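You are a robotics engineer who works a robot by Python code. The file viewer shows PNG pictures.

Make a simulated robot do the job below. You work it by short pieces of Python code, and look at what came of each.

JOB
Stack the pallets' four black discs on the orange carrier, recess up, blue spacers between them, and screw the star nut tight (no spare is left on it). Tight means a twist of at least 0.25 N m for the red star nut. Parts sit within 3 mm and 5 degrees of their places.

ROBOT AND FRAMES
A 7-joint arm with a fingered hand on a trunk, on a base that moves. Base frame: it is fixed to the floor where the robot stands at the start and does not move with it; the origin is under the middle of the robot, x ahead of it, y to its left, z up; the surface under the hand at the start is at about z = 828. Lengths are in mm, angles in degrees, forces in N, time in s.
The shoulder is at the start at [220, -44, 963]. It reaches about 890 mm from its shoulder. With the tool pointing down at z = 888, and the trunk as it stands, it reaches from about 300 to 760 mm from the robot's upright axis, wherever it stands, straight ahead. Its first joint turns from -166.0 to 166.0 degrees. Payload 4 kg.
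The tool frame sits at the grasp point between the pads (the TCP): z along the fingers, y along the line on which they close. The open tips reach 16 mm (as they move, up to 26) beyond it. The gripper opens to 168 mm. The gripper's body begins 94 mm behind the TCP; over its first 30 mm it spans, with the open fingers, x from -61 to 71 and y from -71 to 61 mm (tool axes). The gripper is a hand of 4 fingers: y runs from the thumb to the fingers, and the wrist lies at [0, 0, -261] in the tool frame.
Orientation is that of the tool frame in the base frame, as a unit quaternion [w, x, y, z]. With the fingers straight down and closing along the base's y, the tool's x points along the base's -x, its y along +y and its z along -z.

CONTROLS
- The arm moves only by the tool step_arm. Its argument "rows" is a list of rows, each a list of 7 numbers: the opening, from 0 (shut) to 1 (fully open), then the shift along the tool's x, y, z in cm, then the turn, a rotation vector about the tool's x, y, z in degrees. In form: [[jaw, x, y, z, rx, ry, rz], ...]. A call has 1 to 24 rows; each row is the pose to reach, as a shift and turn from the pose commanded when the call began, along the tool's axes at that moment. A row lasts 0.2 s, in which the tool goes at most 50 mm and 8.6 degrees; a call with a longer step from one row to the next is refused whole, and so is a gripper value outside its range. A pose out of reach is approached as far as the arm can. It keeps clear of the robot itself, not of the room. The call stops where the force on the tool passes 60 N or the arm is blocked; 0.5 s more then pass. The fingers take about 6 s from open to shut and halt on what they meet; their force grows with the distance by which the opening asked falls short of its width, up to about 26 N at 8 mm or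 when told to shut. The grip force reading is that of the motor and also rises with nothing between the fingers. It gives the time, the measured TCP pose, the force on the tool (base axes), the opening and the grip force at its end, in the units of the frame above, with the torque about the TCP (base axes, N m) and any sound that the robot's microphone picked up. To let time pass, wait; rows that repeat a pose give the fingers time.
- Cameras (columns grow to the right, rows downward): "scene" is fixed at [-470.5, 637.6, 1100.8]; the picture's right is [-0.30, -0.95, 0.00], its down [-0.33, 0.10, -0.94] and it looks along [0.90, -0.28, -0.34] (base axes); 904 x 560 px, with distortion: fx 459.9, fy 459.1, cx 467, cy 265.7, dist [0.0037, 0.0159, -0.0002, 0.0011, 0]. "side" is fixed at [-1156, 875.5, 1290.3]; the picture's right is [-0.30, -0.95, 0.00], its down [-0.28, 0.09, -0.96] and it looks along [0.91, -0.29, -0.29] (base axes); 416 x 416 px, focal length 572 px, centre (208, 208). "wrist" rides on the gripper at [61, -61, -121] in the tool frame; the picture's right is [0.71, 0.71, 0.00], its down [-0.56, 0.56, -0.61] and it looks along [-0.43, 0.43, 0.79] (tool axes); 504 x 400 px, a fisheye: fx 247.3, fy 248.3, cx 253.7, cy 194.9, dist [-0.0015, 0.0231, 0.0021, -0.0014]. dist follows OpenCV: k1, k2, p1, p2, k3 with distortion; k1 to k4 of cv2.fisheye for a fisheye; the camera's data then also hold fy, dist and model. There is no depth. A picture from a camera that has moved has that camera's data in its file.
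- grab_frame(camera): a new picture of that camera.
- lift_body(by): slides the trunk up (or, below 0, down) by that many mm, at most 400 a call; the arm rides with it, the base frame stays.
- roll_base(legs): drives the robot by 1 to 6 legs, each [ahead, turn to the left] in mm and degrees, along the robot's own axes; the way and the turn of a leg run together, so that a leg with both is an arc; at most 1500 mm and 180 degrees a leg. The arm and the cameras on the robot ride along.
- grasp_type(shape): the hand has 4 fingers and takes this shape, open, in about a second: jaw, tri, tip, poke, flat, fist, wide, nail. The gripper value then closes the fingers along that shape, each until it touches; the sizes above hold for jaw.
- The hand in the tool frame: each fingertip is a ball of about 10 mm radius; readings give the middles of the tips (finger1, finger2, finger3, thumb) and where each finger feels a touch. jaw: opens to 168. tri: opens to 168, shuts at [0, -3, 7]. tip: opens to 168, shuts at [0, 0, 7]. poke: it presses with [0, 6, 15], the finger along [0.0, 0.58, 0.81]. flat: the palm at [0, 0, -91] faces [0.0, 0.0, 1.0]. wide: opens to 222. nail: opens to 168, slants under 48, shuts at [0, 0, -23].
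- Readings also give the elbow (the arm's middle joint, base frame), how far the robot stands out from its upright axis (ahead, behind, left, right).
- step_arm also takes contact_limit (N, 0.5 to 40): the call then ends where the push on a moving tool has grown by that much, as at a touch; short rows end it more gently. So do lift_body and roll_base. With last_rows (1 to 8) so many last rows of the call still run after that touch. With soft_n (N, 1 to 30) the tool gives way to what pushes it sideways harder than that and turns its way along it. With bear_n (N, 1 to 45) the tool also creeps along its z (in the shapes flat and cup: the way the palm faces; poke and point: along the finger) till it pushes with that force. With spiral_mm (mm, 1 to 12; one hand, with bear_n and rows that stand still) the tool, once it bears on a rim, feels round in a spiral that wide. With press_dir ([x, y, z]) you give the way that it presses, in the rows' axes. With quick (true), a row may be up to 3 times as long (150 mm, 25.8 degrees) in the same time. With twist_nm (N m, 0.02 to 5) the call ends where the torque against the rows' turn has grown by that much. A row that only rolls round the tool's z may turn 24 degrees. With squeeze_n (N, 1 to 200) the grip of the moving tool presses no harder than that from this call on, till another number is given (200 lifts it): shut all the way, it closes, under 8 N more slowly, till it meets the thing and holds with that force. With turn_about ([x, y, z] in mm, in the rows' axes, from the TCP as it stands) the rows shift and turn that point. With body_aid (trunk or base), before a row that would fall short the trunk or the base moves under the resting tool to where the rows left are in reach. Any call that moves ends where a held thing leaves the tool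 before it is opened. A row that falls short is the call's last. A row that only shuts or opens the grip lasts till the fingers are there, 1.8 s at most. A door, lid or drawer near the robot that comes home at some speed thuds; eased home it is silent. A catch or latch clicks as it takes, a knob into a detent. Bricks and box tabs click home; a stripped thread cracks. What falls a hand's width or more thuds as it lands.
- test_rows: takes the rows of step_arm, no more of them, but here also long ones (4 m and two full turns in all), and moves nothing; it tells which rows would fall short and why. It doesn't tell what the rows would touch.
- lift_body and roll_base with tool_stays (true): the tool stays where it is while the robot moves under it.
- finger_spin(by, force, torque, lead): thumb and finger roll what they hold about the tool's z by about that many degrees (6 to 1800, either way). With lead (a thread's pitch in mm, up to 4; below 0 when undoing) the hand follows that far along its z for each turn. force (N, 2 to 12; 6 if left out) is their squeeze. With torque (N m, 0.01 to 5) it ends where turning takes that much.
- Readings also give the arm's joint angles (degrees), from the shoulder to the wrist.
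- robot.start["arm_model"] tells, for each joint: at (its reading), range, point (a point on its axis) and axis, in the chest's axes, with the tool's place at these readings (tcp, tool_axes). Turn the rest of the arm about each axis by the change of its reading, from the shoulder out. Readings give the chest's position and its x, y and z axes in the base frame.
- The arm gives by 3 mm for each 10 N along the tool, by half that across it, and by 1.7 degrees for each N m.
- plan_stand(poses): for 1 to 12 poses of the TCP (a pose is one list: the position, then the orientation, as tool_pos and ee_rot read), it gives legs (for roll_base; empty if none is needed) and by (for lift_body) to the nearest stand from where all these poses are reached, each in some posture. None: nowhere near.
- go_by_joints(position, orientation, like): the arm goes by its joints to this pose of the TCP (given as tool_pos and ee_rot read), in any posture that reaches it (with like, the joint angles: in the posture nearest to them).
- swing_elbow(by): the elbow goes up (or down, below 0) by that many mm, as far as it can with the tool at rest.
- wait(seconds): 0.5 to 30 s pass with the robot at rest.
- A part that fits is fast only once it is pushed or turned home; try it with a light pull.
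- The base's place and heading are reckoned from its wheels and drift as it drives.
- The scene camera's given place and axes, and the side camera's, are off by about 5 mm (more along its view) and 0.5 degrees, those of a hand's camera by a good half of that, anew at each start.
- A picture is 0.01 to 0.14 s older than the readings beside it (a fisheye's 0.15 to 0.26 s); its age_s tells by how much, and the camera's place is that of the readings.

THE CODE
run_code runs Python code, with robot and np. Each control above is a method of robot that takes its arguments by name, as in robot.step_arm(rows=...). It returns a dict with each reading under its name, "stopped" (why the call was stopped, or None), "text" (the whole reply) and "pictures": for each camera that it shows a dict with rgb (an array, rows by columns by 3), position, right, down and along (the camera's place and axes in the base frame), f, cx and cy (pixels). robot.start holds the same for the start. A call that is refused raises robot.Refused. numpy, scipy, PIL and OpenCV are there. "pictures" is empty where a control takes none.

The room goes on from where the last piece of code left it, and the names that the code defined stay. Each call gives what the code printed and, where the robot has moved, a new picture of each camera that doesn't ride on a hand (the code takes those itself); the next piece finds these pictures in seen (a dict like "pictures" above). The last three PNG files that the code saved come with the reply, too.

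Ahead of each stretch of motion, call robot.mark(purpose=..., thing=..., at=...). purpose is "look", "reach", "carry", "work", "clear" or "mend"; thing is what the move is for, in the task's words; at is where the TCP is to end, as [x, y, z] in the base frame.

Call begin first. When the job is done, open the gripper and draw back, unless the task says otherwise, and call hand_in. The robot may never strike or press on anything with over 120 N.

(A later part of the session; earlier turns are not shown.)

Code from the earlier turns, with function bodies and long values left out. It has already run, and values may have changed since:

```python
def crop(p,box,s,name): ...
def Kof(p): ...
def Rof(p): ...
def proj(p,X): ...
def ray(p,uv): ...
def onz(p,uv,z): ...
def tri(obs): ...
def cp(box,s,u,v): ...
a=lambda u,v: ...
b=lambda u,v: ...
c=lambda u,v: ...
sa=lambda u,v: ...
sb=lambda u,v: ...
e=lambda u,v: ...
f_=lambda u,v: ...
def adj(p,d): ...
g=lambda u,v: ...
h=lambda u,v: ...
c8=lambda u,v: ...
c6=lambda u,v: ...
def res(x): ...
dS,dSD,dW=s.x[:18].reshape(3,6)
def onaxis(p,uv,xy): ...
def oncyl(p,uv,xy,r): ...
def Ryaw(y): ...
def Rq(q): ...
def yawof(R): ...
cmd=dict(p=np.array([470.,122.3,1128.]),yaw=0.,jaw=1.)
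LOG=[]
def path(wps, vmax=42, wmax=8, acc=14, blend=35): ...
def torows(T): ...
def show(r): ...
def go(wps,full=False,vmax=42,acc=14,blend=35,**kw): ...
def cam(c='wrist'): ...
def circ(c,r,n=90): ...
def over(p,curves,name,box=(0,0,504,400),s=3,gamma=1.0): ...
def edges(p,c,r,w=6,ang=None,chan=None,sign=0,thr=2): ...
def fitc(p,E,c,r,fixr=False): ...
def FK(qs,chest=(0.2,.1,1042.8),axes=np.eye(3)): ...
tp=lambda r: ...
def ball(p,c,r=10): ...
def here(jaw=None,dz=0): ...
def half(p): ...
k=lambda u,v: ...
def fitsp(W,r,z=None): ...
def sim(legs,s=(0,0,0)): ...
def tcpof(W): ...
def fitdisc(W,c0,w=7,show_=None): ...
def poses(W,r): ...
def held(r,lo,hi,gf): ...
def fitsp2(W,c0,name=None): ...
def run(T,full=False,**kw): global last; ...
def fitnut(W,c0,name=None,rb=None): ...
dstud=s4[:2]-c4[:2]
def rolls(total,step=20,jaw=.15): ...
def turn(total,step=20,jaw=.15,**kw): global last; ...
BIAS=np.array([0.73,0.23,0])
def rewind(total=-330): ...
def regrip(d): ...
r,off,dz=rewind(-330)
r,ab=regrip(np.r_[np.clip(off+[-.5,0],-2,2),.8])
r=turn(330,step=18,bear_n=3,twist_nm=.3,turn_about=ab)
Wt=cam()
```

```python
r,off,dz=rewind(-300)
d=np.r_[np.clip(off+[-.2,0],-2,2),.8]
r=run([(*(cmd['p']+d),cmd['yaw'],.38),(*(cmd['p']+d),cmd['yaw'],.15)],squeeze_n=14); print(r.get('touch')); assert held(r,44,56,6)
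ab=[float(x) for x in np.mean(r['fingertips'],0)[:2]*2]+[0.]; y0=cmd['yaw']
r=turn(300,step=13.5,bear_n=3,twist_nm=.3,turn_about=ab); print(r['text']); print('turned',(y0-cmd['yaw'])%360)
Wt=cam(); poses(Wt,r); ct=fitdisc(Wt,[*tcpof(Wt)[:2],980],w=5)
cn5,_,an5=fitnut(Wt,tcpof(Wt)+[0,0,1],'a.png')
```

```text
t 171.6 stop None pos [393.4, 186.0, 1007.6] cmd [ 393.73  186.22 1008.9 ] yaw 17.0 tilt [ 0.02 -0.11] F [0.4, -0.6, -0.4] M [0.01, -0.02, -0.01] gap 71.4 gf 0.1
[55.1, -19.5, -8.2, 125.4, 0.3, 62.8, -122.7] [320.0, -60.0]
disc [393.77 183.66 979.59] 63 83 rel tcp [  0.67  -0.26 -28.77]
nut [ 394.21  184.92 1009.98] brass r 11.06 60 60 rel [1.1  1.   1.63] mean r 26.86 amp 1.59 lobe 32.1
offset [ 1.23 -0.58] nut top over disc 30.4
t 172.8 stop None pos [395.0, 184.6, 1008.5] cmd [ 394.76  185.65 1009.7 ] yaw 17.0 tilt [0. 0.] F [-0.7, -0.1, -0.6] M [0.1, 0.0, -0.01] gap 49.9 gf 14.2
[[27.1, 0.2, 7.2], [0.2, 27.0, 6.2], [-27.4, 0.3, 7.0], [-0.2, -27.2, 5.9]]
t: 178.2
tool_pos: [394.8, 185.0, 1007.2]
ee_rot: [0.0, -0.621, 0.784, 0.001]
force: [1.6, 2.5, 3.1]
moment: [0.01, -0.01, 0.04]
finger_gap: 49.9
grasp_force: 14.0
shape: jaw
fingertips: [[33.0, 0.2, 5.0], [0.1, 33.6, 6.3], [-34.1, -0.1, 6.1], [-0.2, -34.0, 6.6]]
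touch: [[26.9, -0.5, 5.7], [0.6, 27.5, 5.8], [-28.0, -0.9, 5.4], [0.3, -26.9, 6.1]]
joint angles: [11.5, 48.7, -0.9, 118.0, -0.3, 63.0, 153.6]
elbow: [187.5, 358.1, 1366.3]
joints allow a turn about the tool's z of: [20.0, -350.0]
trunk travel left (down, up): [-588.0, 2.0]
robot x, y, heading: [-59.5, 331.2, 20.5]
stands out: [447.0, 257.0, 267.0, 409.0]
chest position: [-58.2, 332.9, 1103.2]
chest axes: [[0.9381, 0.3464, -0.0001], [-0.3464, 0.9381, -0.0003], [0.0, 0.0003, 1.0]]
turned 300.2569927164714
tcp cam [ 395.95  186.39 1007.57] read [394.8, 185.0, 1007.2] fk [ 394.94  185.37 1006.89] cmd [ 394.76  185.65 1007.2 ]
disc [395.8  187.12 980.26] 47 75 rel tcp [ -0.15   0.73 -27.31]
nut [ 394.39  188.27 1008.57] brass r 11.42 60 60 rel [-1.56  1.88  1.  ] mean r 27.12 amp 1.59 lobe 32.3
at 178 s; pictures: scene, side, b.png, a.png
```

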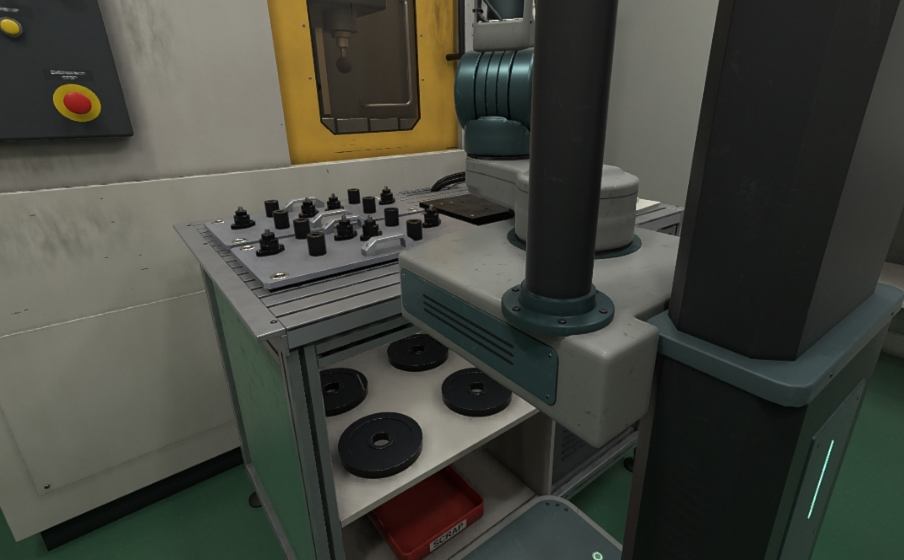

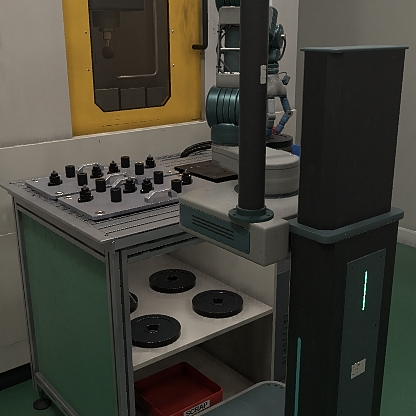

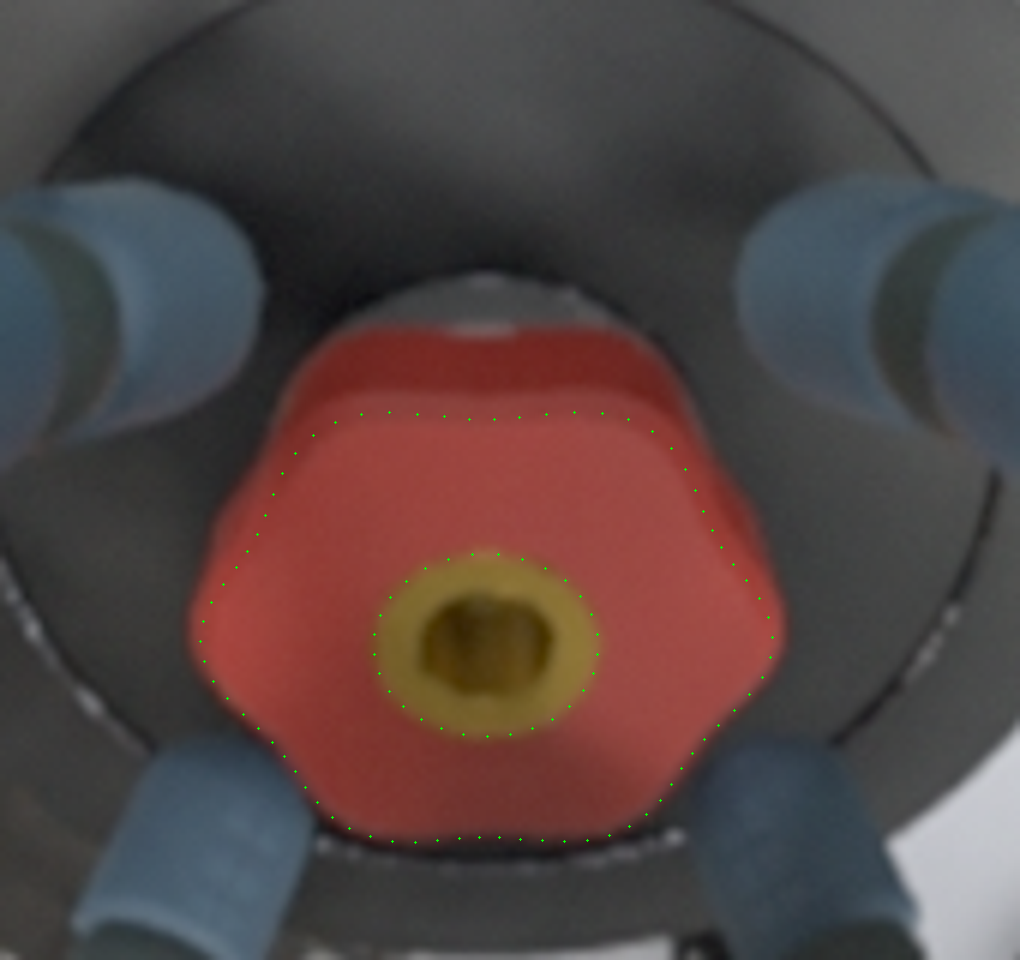

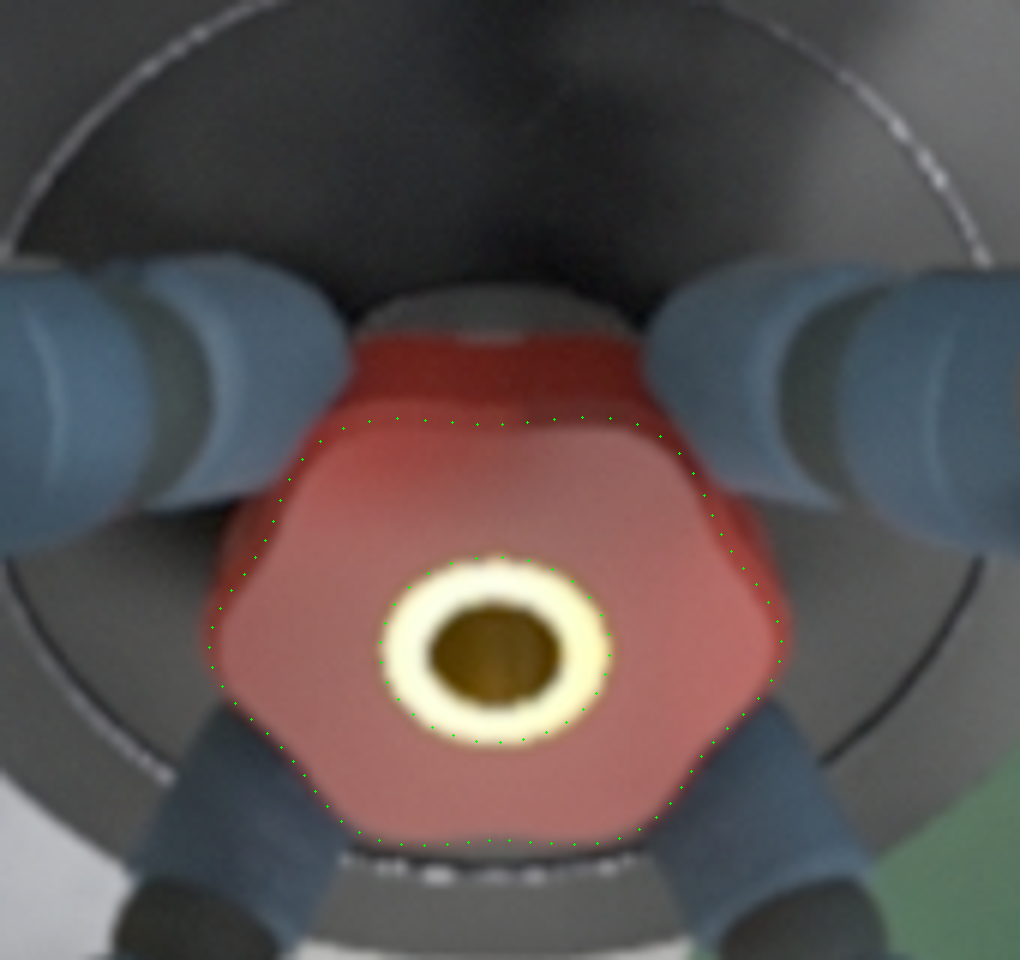

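```python
r,off,dz=rewind(-270)
d=np.r_[np.clip(off+[-.2,.3],-2,2),1.2]
r=run([(*(cmd['p']+d),cmd['yaw'],.38),(*(cmd['p']+d),cmd['yaw'],.15)],squeeze_n=14); print(r.get('touch')); assert held(r,44,56,6)
ab=[float(x) for x in np.mean(r['fingertips'],0)[:2]*2]+[0.]; y0=cmd['yaw']
r=turn(270,step=12,bear_n=3,twist_nm=.3,turn_about=ab); print(r['text']); print('turned',(y0-cmd['yaw'])%360)
Wt=cam(); poses(Wt,r); ct=fitdisc(Wt,[*tcpof(Wt)[:2],980],w=5)
cn5,_,an5=fitnut(Wt,tcpof(Wt)+[0,0,1],'a.png')
```

```text
t 182.7 stop None pos [395.2, 183.9, 1006.7] cmd [ 394.76  185.65 1007.2 ] yaw -12.9 tilt [0. 0.] F [-0.5, 0.1, -0.5] M [0.03, 0.02, 0.04] gap 71.0 gf 0.1
[48.7, -8.5, -8.6, 126.3, -0.1, 62.4, -96.9] [290.0, -80.0]
disc [392.4  185.89 979.57] 43 69 rel tcp [ -0.45   3.06 -27.  ]
nut [ 393.72  186.6  1008.03] brass r 11.04 60 60 rel [0.86 3.77 1.46] mean r 27.01 amp 1.41 lobe 32.5
offset [0.   2.36] nut top over disc 28.5
t 184.0 stop None pos [394.3, 184.2, 1006.8] cmd [ 394.57  187.65 1008.4 ] yaw -13.0 tilt [0. 0.] F [0.0, -0.1, -0.6] M [0.04, -0.07, -0.04] gap 50.5 gf 13.5
[[27.4, 0.2, 5.9], [-0.1, 28.2, 5.8], [-27.0, 0.3, 7.9], [-0.3, -26.1, 6.5]]
t: 188.2
tool_pos: [394.7, 187.6, 1005.5]
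ee_rot: [0.002, 0.978, -0.207, 0.0]
force: [0.8, 0.7, 0.2]
moment: [-0.05, -0.04, -0.36]
finger_gap: 51.3
grasp_force: 14.3
shape: jaw
fingertips: [[33.0, 0.0, 6.3], [0.9, 34.5, 6.0], [-34.1, 0.2, 6.2], [-0.5, -33.0, 5.1]]
touch: [[26.8, -0.2, 5.7], [0.3, 28.0, 5.2], [-27.2, 0.5, 5.3], [0.4, -26.3, 5.5]]
joint angles: [19.4, 36.8, -4.4, 122.0, 0.4, 62.4, 77.7]
elbow: [178.1, 344.3, 1367.2]
joints allow a turn about the tool's z of: [100.0, -280.0]
trunk travel left (down, up): [-587.0, 3.0]
robot x, y, heading: [-59.5, 331.2, 20.5]
stands out: [491.0, 257.0, 267.0, 360.0]
chest position: [-58.2, 332.6, 1103.1]
chest axes: [[0.9381, 0.3464, 0.0], [-0.3464, 0.9381, 0.0], [0.0, 0.0, 1.0]]
stopped in row 18: the torque grew by the amount asked; the commanded pose is now the measured one
turned 191.04370611804987
tcp cam [ 395.1   188.95 1006.35] read [394.7, 187.6, 1005.5] fk [ 395.07  186.77 1005.83] cmd [ 394.57  187.65 1005.5 ]
disc [395.59 188.4  979.62] 56 77 rel tcp [  0.49  -0.55 -26.73]
nut [ 393.09  187.21 1007.35] brass r 11.06 60 60 rel [-2.01 -1.74  1.  ] mean r 26.93 amp 1.36 lobe 19.6
at 188 s; pictures: scene, side, b.png, a.png
```

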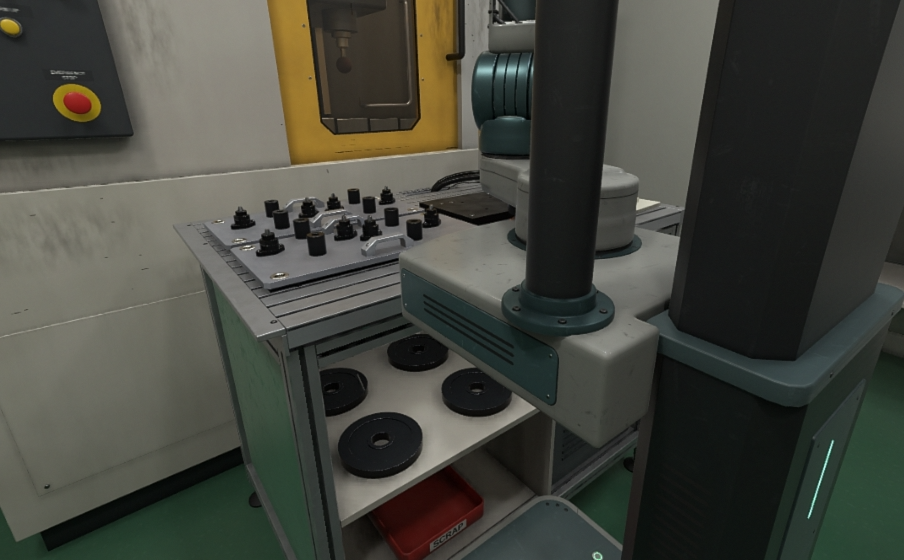

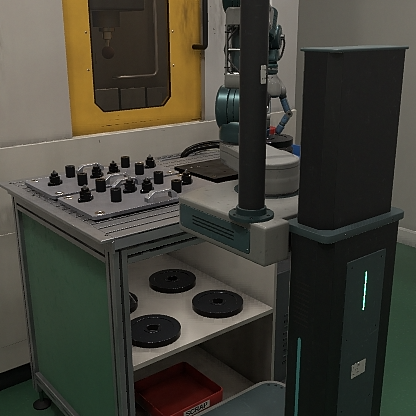

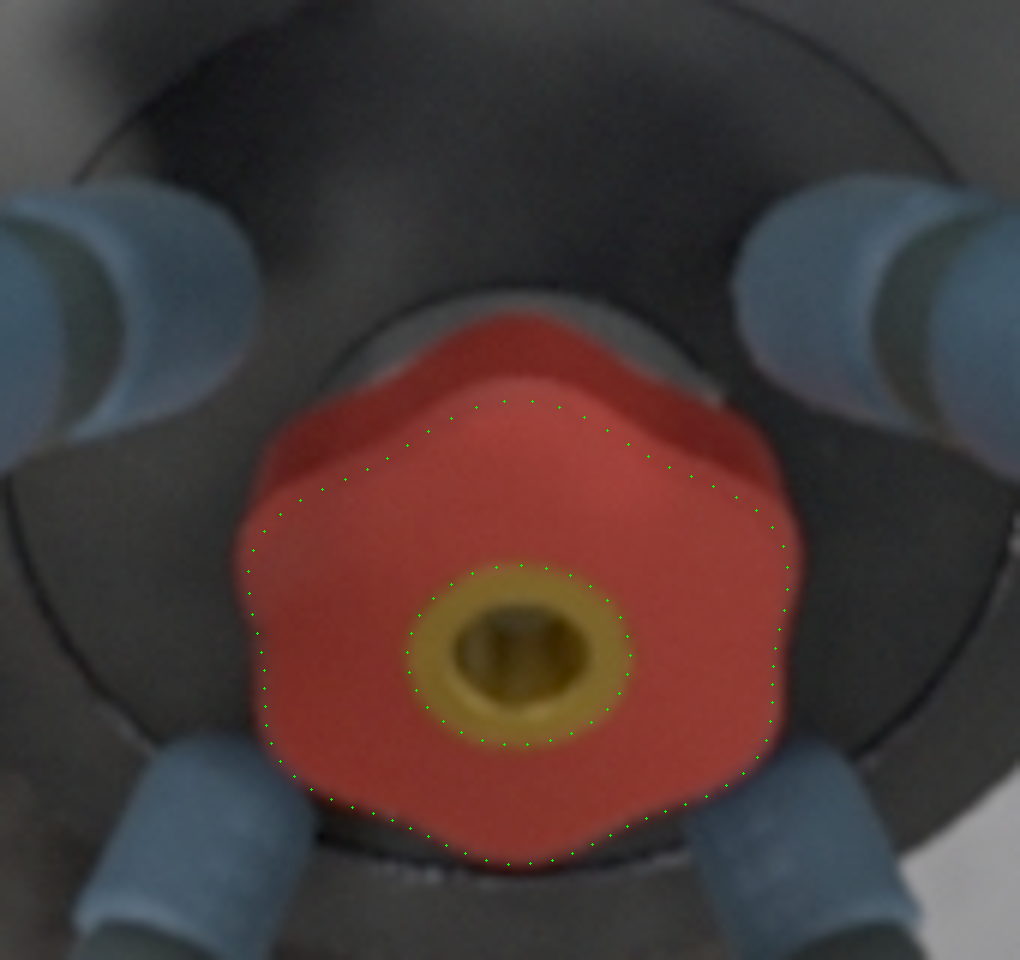

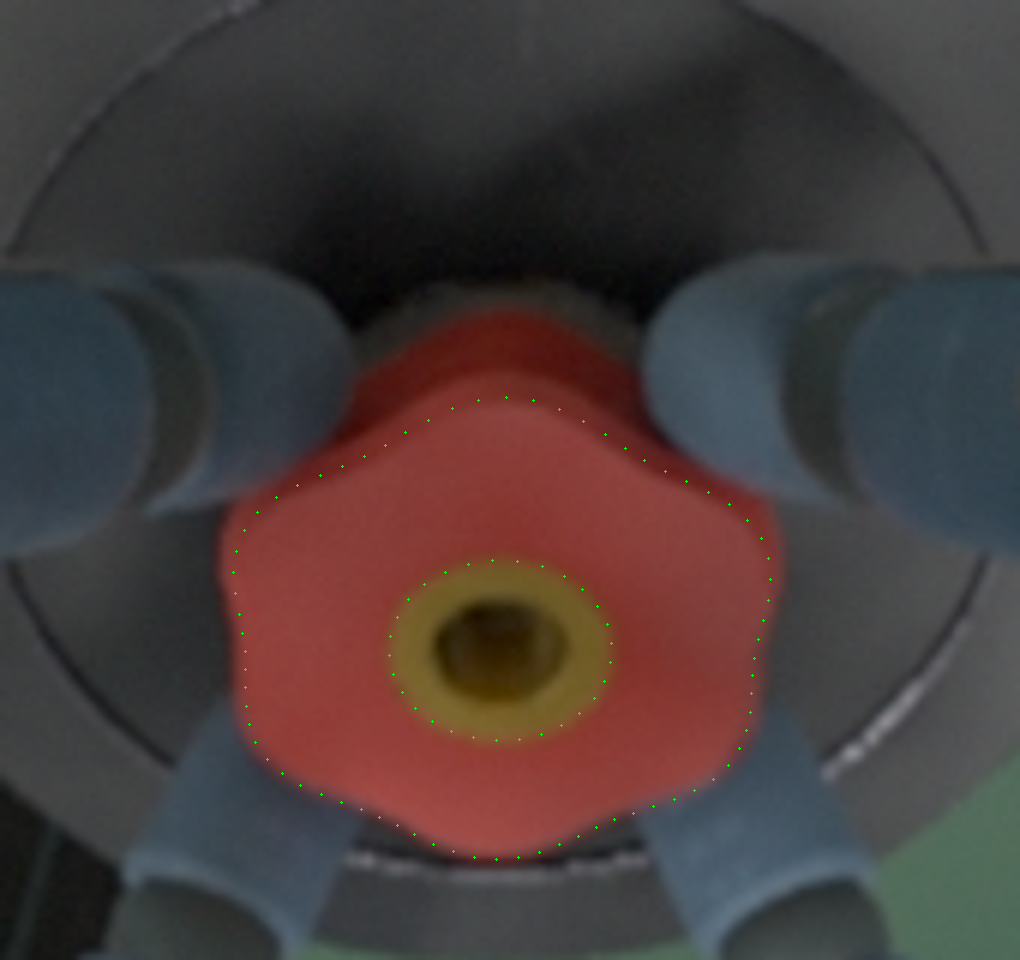

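```python
y0=cmd['yaw']
r=robot.step_arm(rows=[[.15,0,0,0,0,0,.8*(i+1)] for i in range(24)],twist_nm=.9); print(r['text'])
cmd['yaw']=yawof(Rq(r['ee_rot'])); print('turned',(y0-cmd['yaw']))
Wt2=cam(); ct=fitdisc(Wt2,[*tcpof(Wt2)[:2],980],w=5,show_='a.png')
cn5,_,an5=fitnut(Wt2,tcpof(Wt2)+[0,0,1])
```

```text
t: 193.6
tool_pos: [394.6, 187.4, 1005.6]
ee_rot: [0.0, 0.948, -0.319, 0.0]
force: [0.7, -1.5, 0.4]
moment: [-0.01, -0.02, 0.49]
finger_gap: 50.4
grasp_force: 14.5
shape: jaw
fingertips: [[33.0, 0.0, 6.3], [0.9, 34.5, 6.0], [-34.1, 0.2, 6.2], [-0.5, -33.0, 5.1]]
touch: [[27.0, 0.1, 5.6], [-0.1, 27.7, 4.7], [-26.6, 0.2, 5.4], [0.0, -26.8, 6.1]]
joint angles: [17.8, 39.7, -3.9, 121.4, -0.3, 62.3, 90.3]
elbow: [176.8, 348.9, 1368.9]
joints allow a turn about the tool's z of: [80.0, -290.0]
trunk travel left (down, up): [-587.0, 3.0]
robot x, y, heading: [-59.5, 331.2, 20.5]
stands out: [487.0, 257.0, 267.0, 368.0]
chest position: [-58.1, 332.6, 1103.2]
chest axes: [[0.938, 0.3465, 0.0], [-0.3465, 0.938, 0.0], [0.0, 0.0, 1.0]]
stopped in row 22: the torque grew by the amount asked; the commanded pose is now the measured one
turned 13.294753964989269
disc [394.96 186.88 980.44] 57 78 rel tcp [  0.33  -0.28 -26.54]
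nut [ 392.6   186.06 1007.98] brass r 11.05 60 60 rel [-2.02 -1.09  1.  ] mean r 26.98 amp 1.43 lobe 9.6
at 194 s; pictures: scene, side, a.png
```

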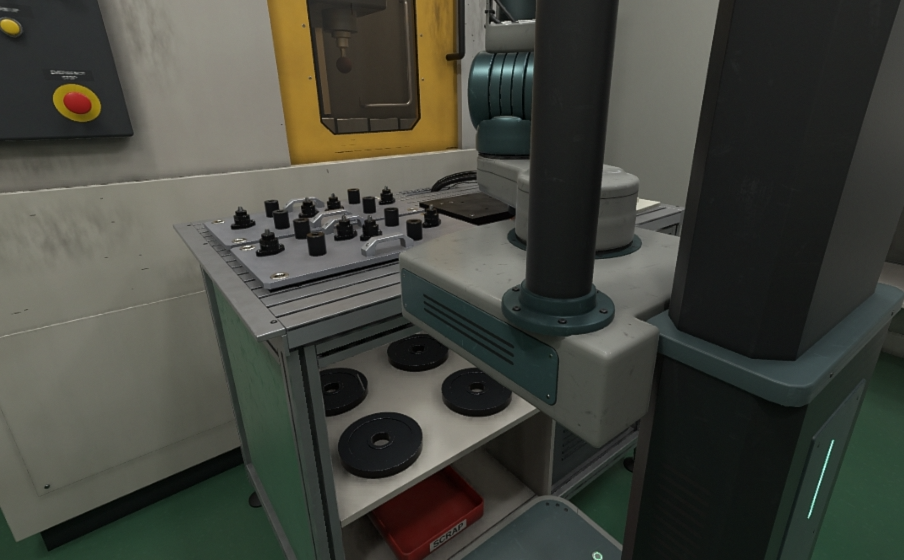

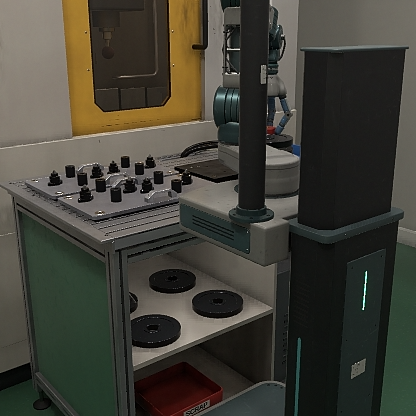

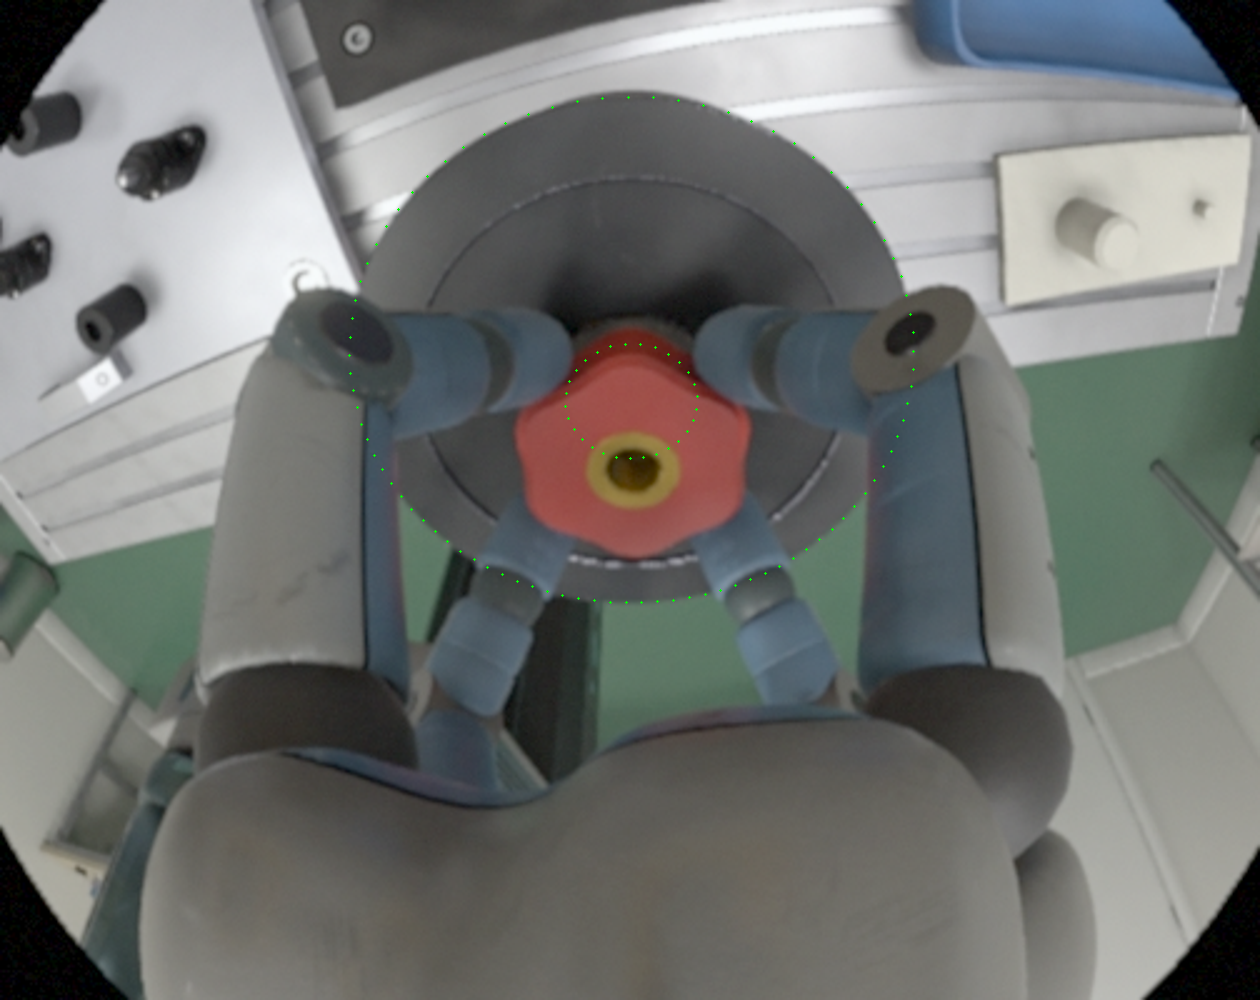

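```python
robot.mark(purpose='clear',thing='red star nut',at=[395,187,1130])
cmd['p']=np.array(r['tool_pos'])
run([here(.45)])
r=go([here(1.0,dz=125)],vmax=16,acc=8,squeeze_n=200,full=True)
Wf=cam(); cf=fitdisc(Wf,[394.5,187,980],w=5); fitnut(Wf,[394,187,1010])
over(Wf,[],'a.png',gamma=.7,s=3)
over(cam('side'),[],'b.png',box=(215,90,330,200),gamma=.6,s=9)
over(adj(cam('scene'),dS),[circ([394.7,193.3,z],80) for z in (886.5,917.7,949,980)],'c.png',box=(470,100,680,260),gamma=.6,s=6)
print([l['text'] for l in LOG if 'sound' in l['text'] or 'heard' in l['text']])
```

```text
t 194.8 stop None pos [394.5, 187.4, 1005.5] cmd [ 394.6  187.4 1005.6] yaw 141.8 tilt [ 0.11 -0.04] F [-0.3, 0.3, -1.0] M [0.02, 0.0, -0.01] gap 75.4 gf 0.0
t: 197.2
tool_pos: [395.0, 188.2, 1131.7]
ee_rot: [0.0, 0.945, -0.327, 0.002]
force: [0.5, 0.5, -0.5]
moment: [-0.01, -0.01, 0.0]
finger_gap: 168.3
grasp_force: 0.1
shape: jaw
fingertips: [[94.3, -0.8, 6.7], [-0.2, 94.2, 6.5], [-93.3, -1.3, 7.3], [0.0, -93.8, 7.1]]
joint angles: [19.2, 37.7, -8.3, 100.6, -1.9, 87.6, 93.4]
elbow: [163.8, 356.4, 1369.7]
joints allow a turn about the tool's z of: [80.0, -290.0]
trunk travel left (down, up): [-587.0, 3.0]
robot x, y, heading: [-59.5, 331.2, 20.5]
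stands out: [487.0, 257.0, 267.0, 388.0]
chest position: [-58.2, 332.6, 1103.1]
chest axes: [[0.938, 0.3465, 0.0], [-0.3465, 0.938, 0.0], [0.0, 0.0, 1.0]]
disc [394.47 187.18 980.74] 79 96 rel tcp [  -0.25   -1.2  -152.23]
nut [ 393.6   186.63 1010.  ] brass r 11.12 60 60 rel [  -1.12   -1.75 -122.98] mean r 27.23 amp 1.42 lobe 10.3
[]
at 197 s; pictures: scene, side, a.png, b.png, c.png
```

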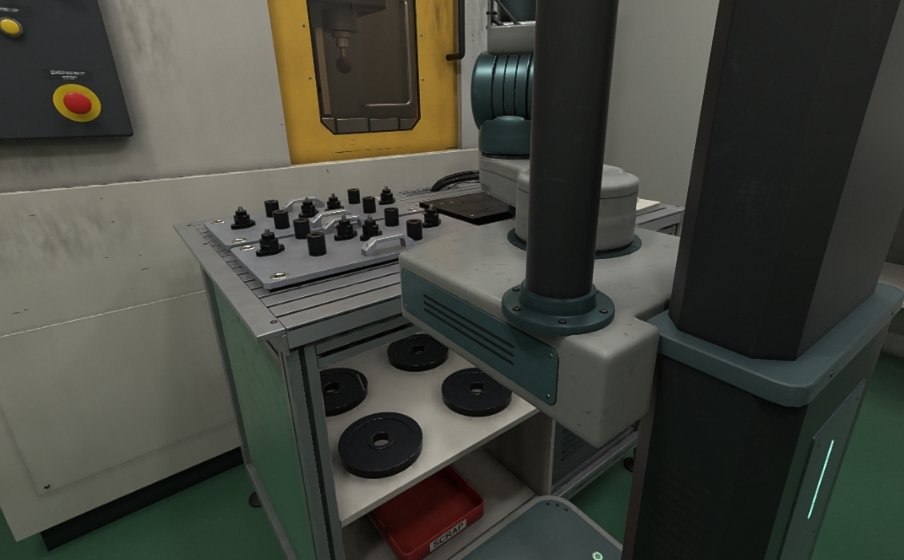

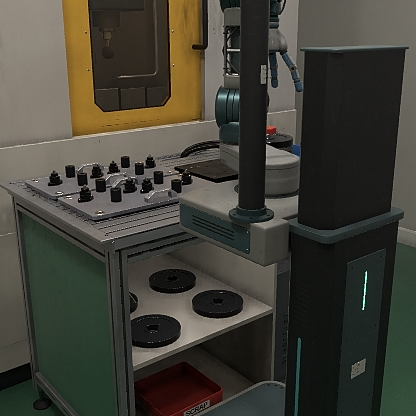

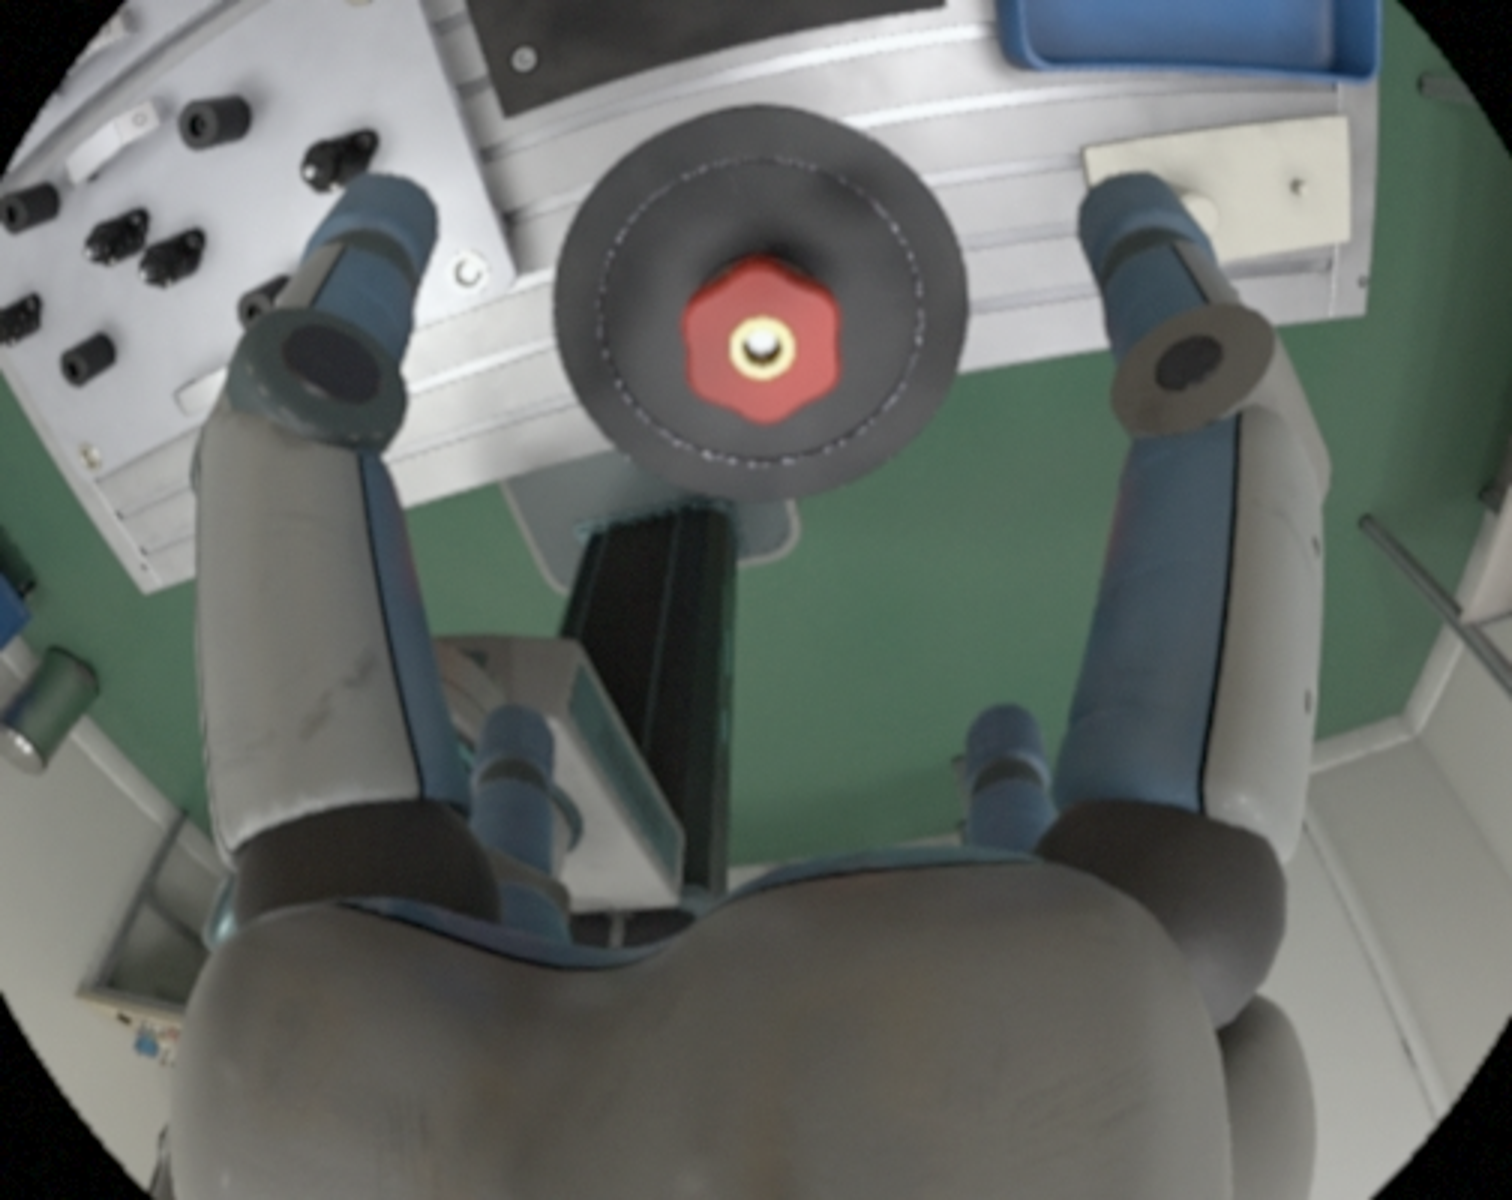

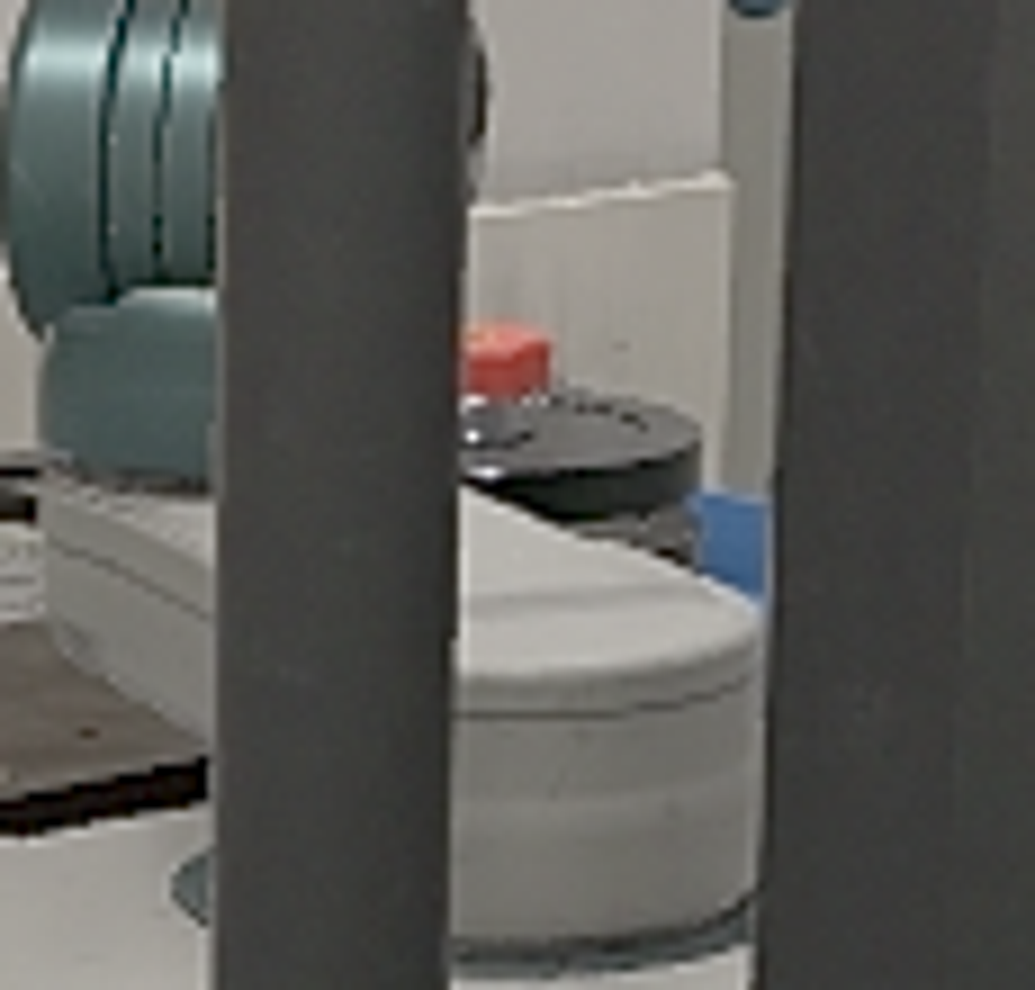

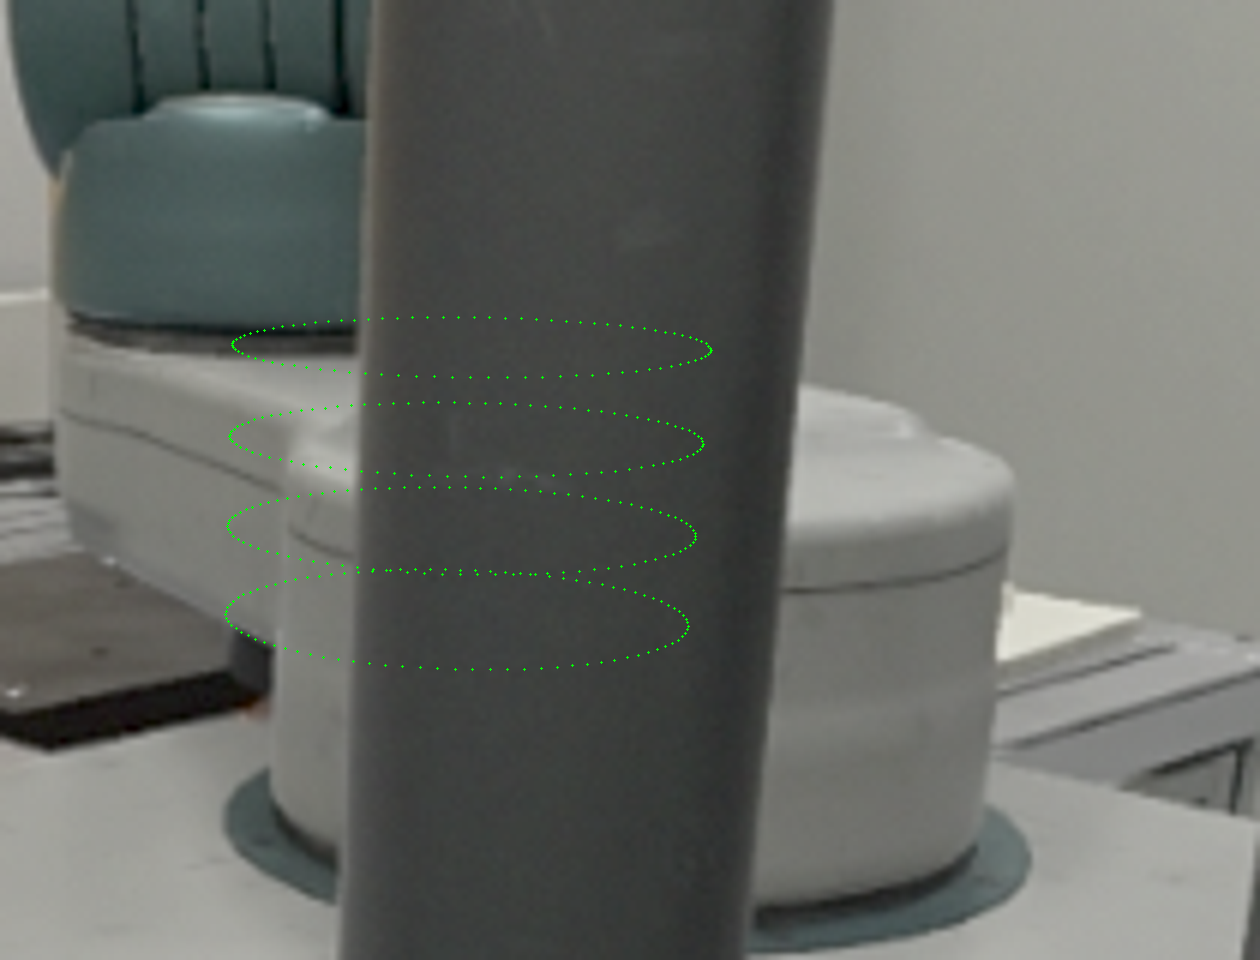

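Request:
hand_in()

```text
Handed in.
```

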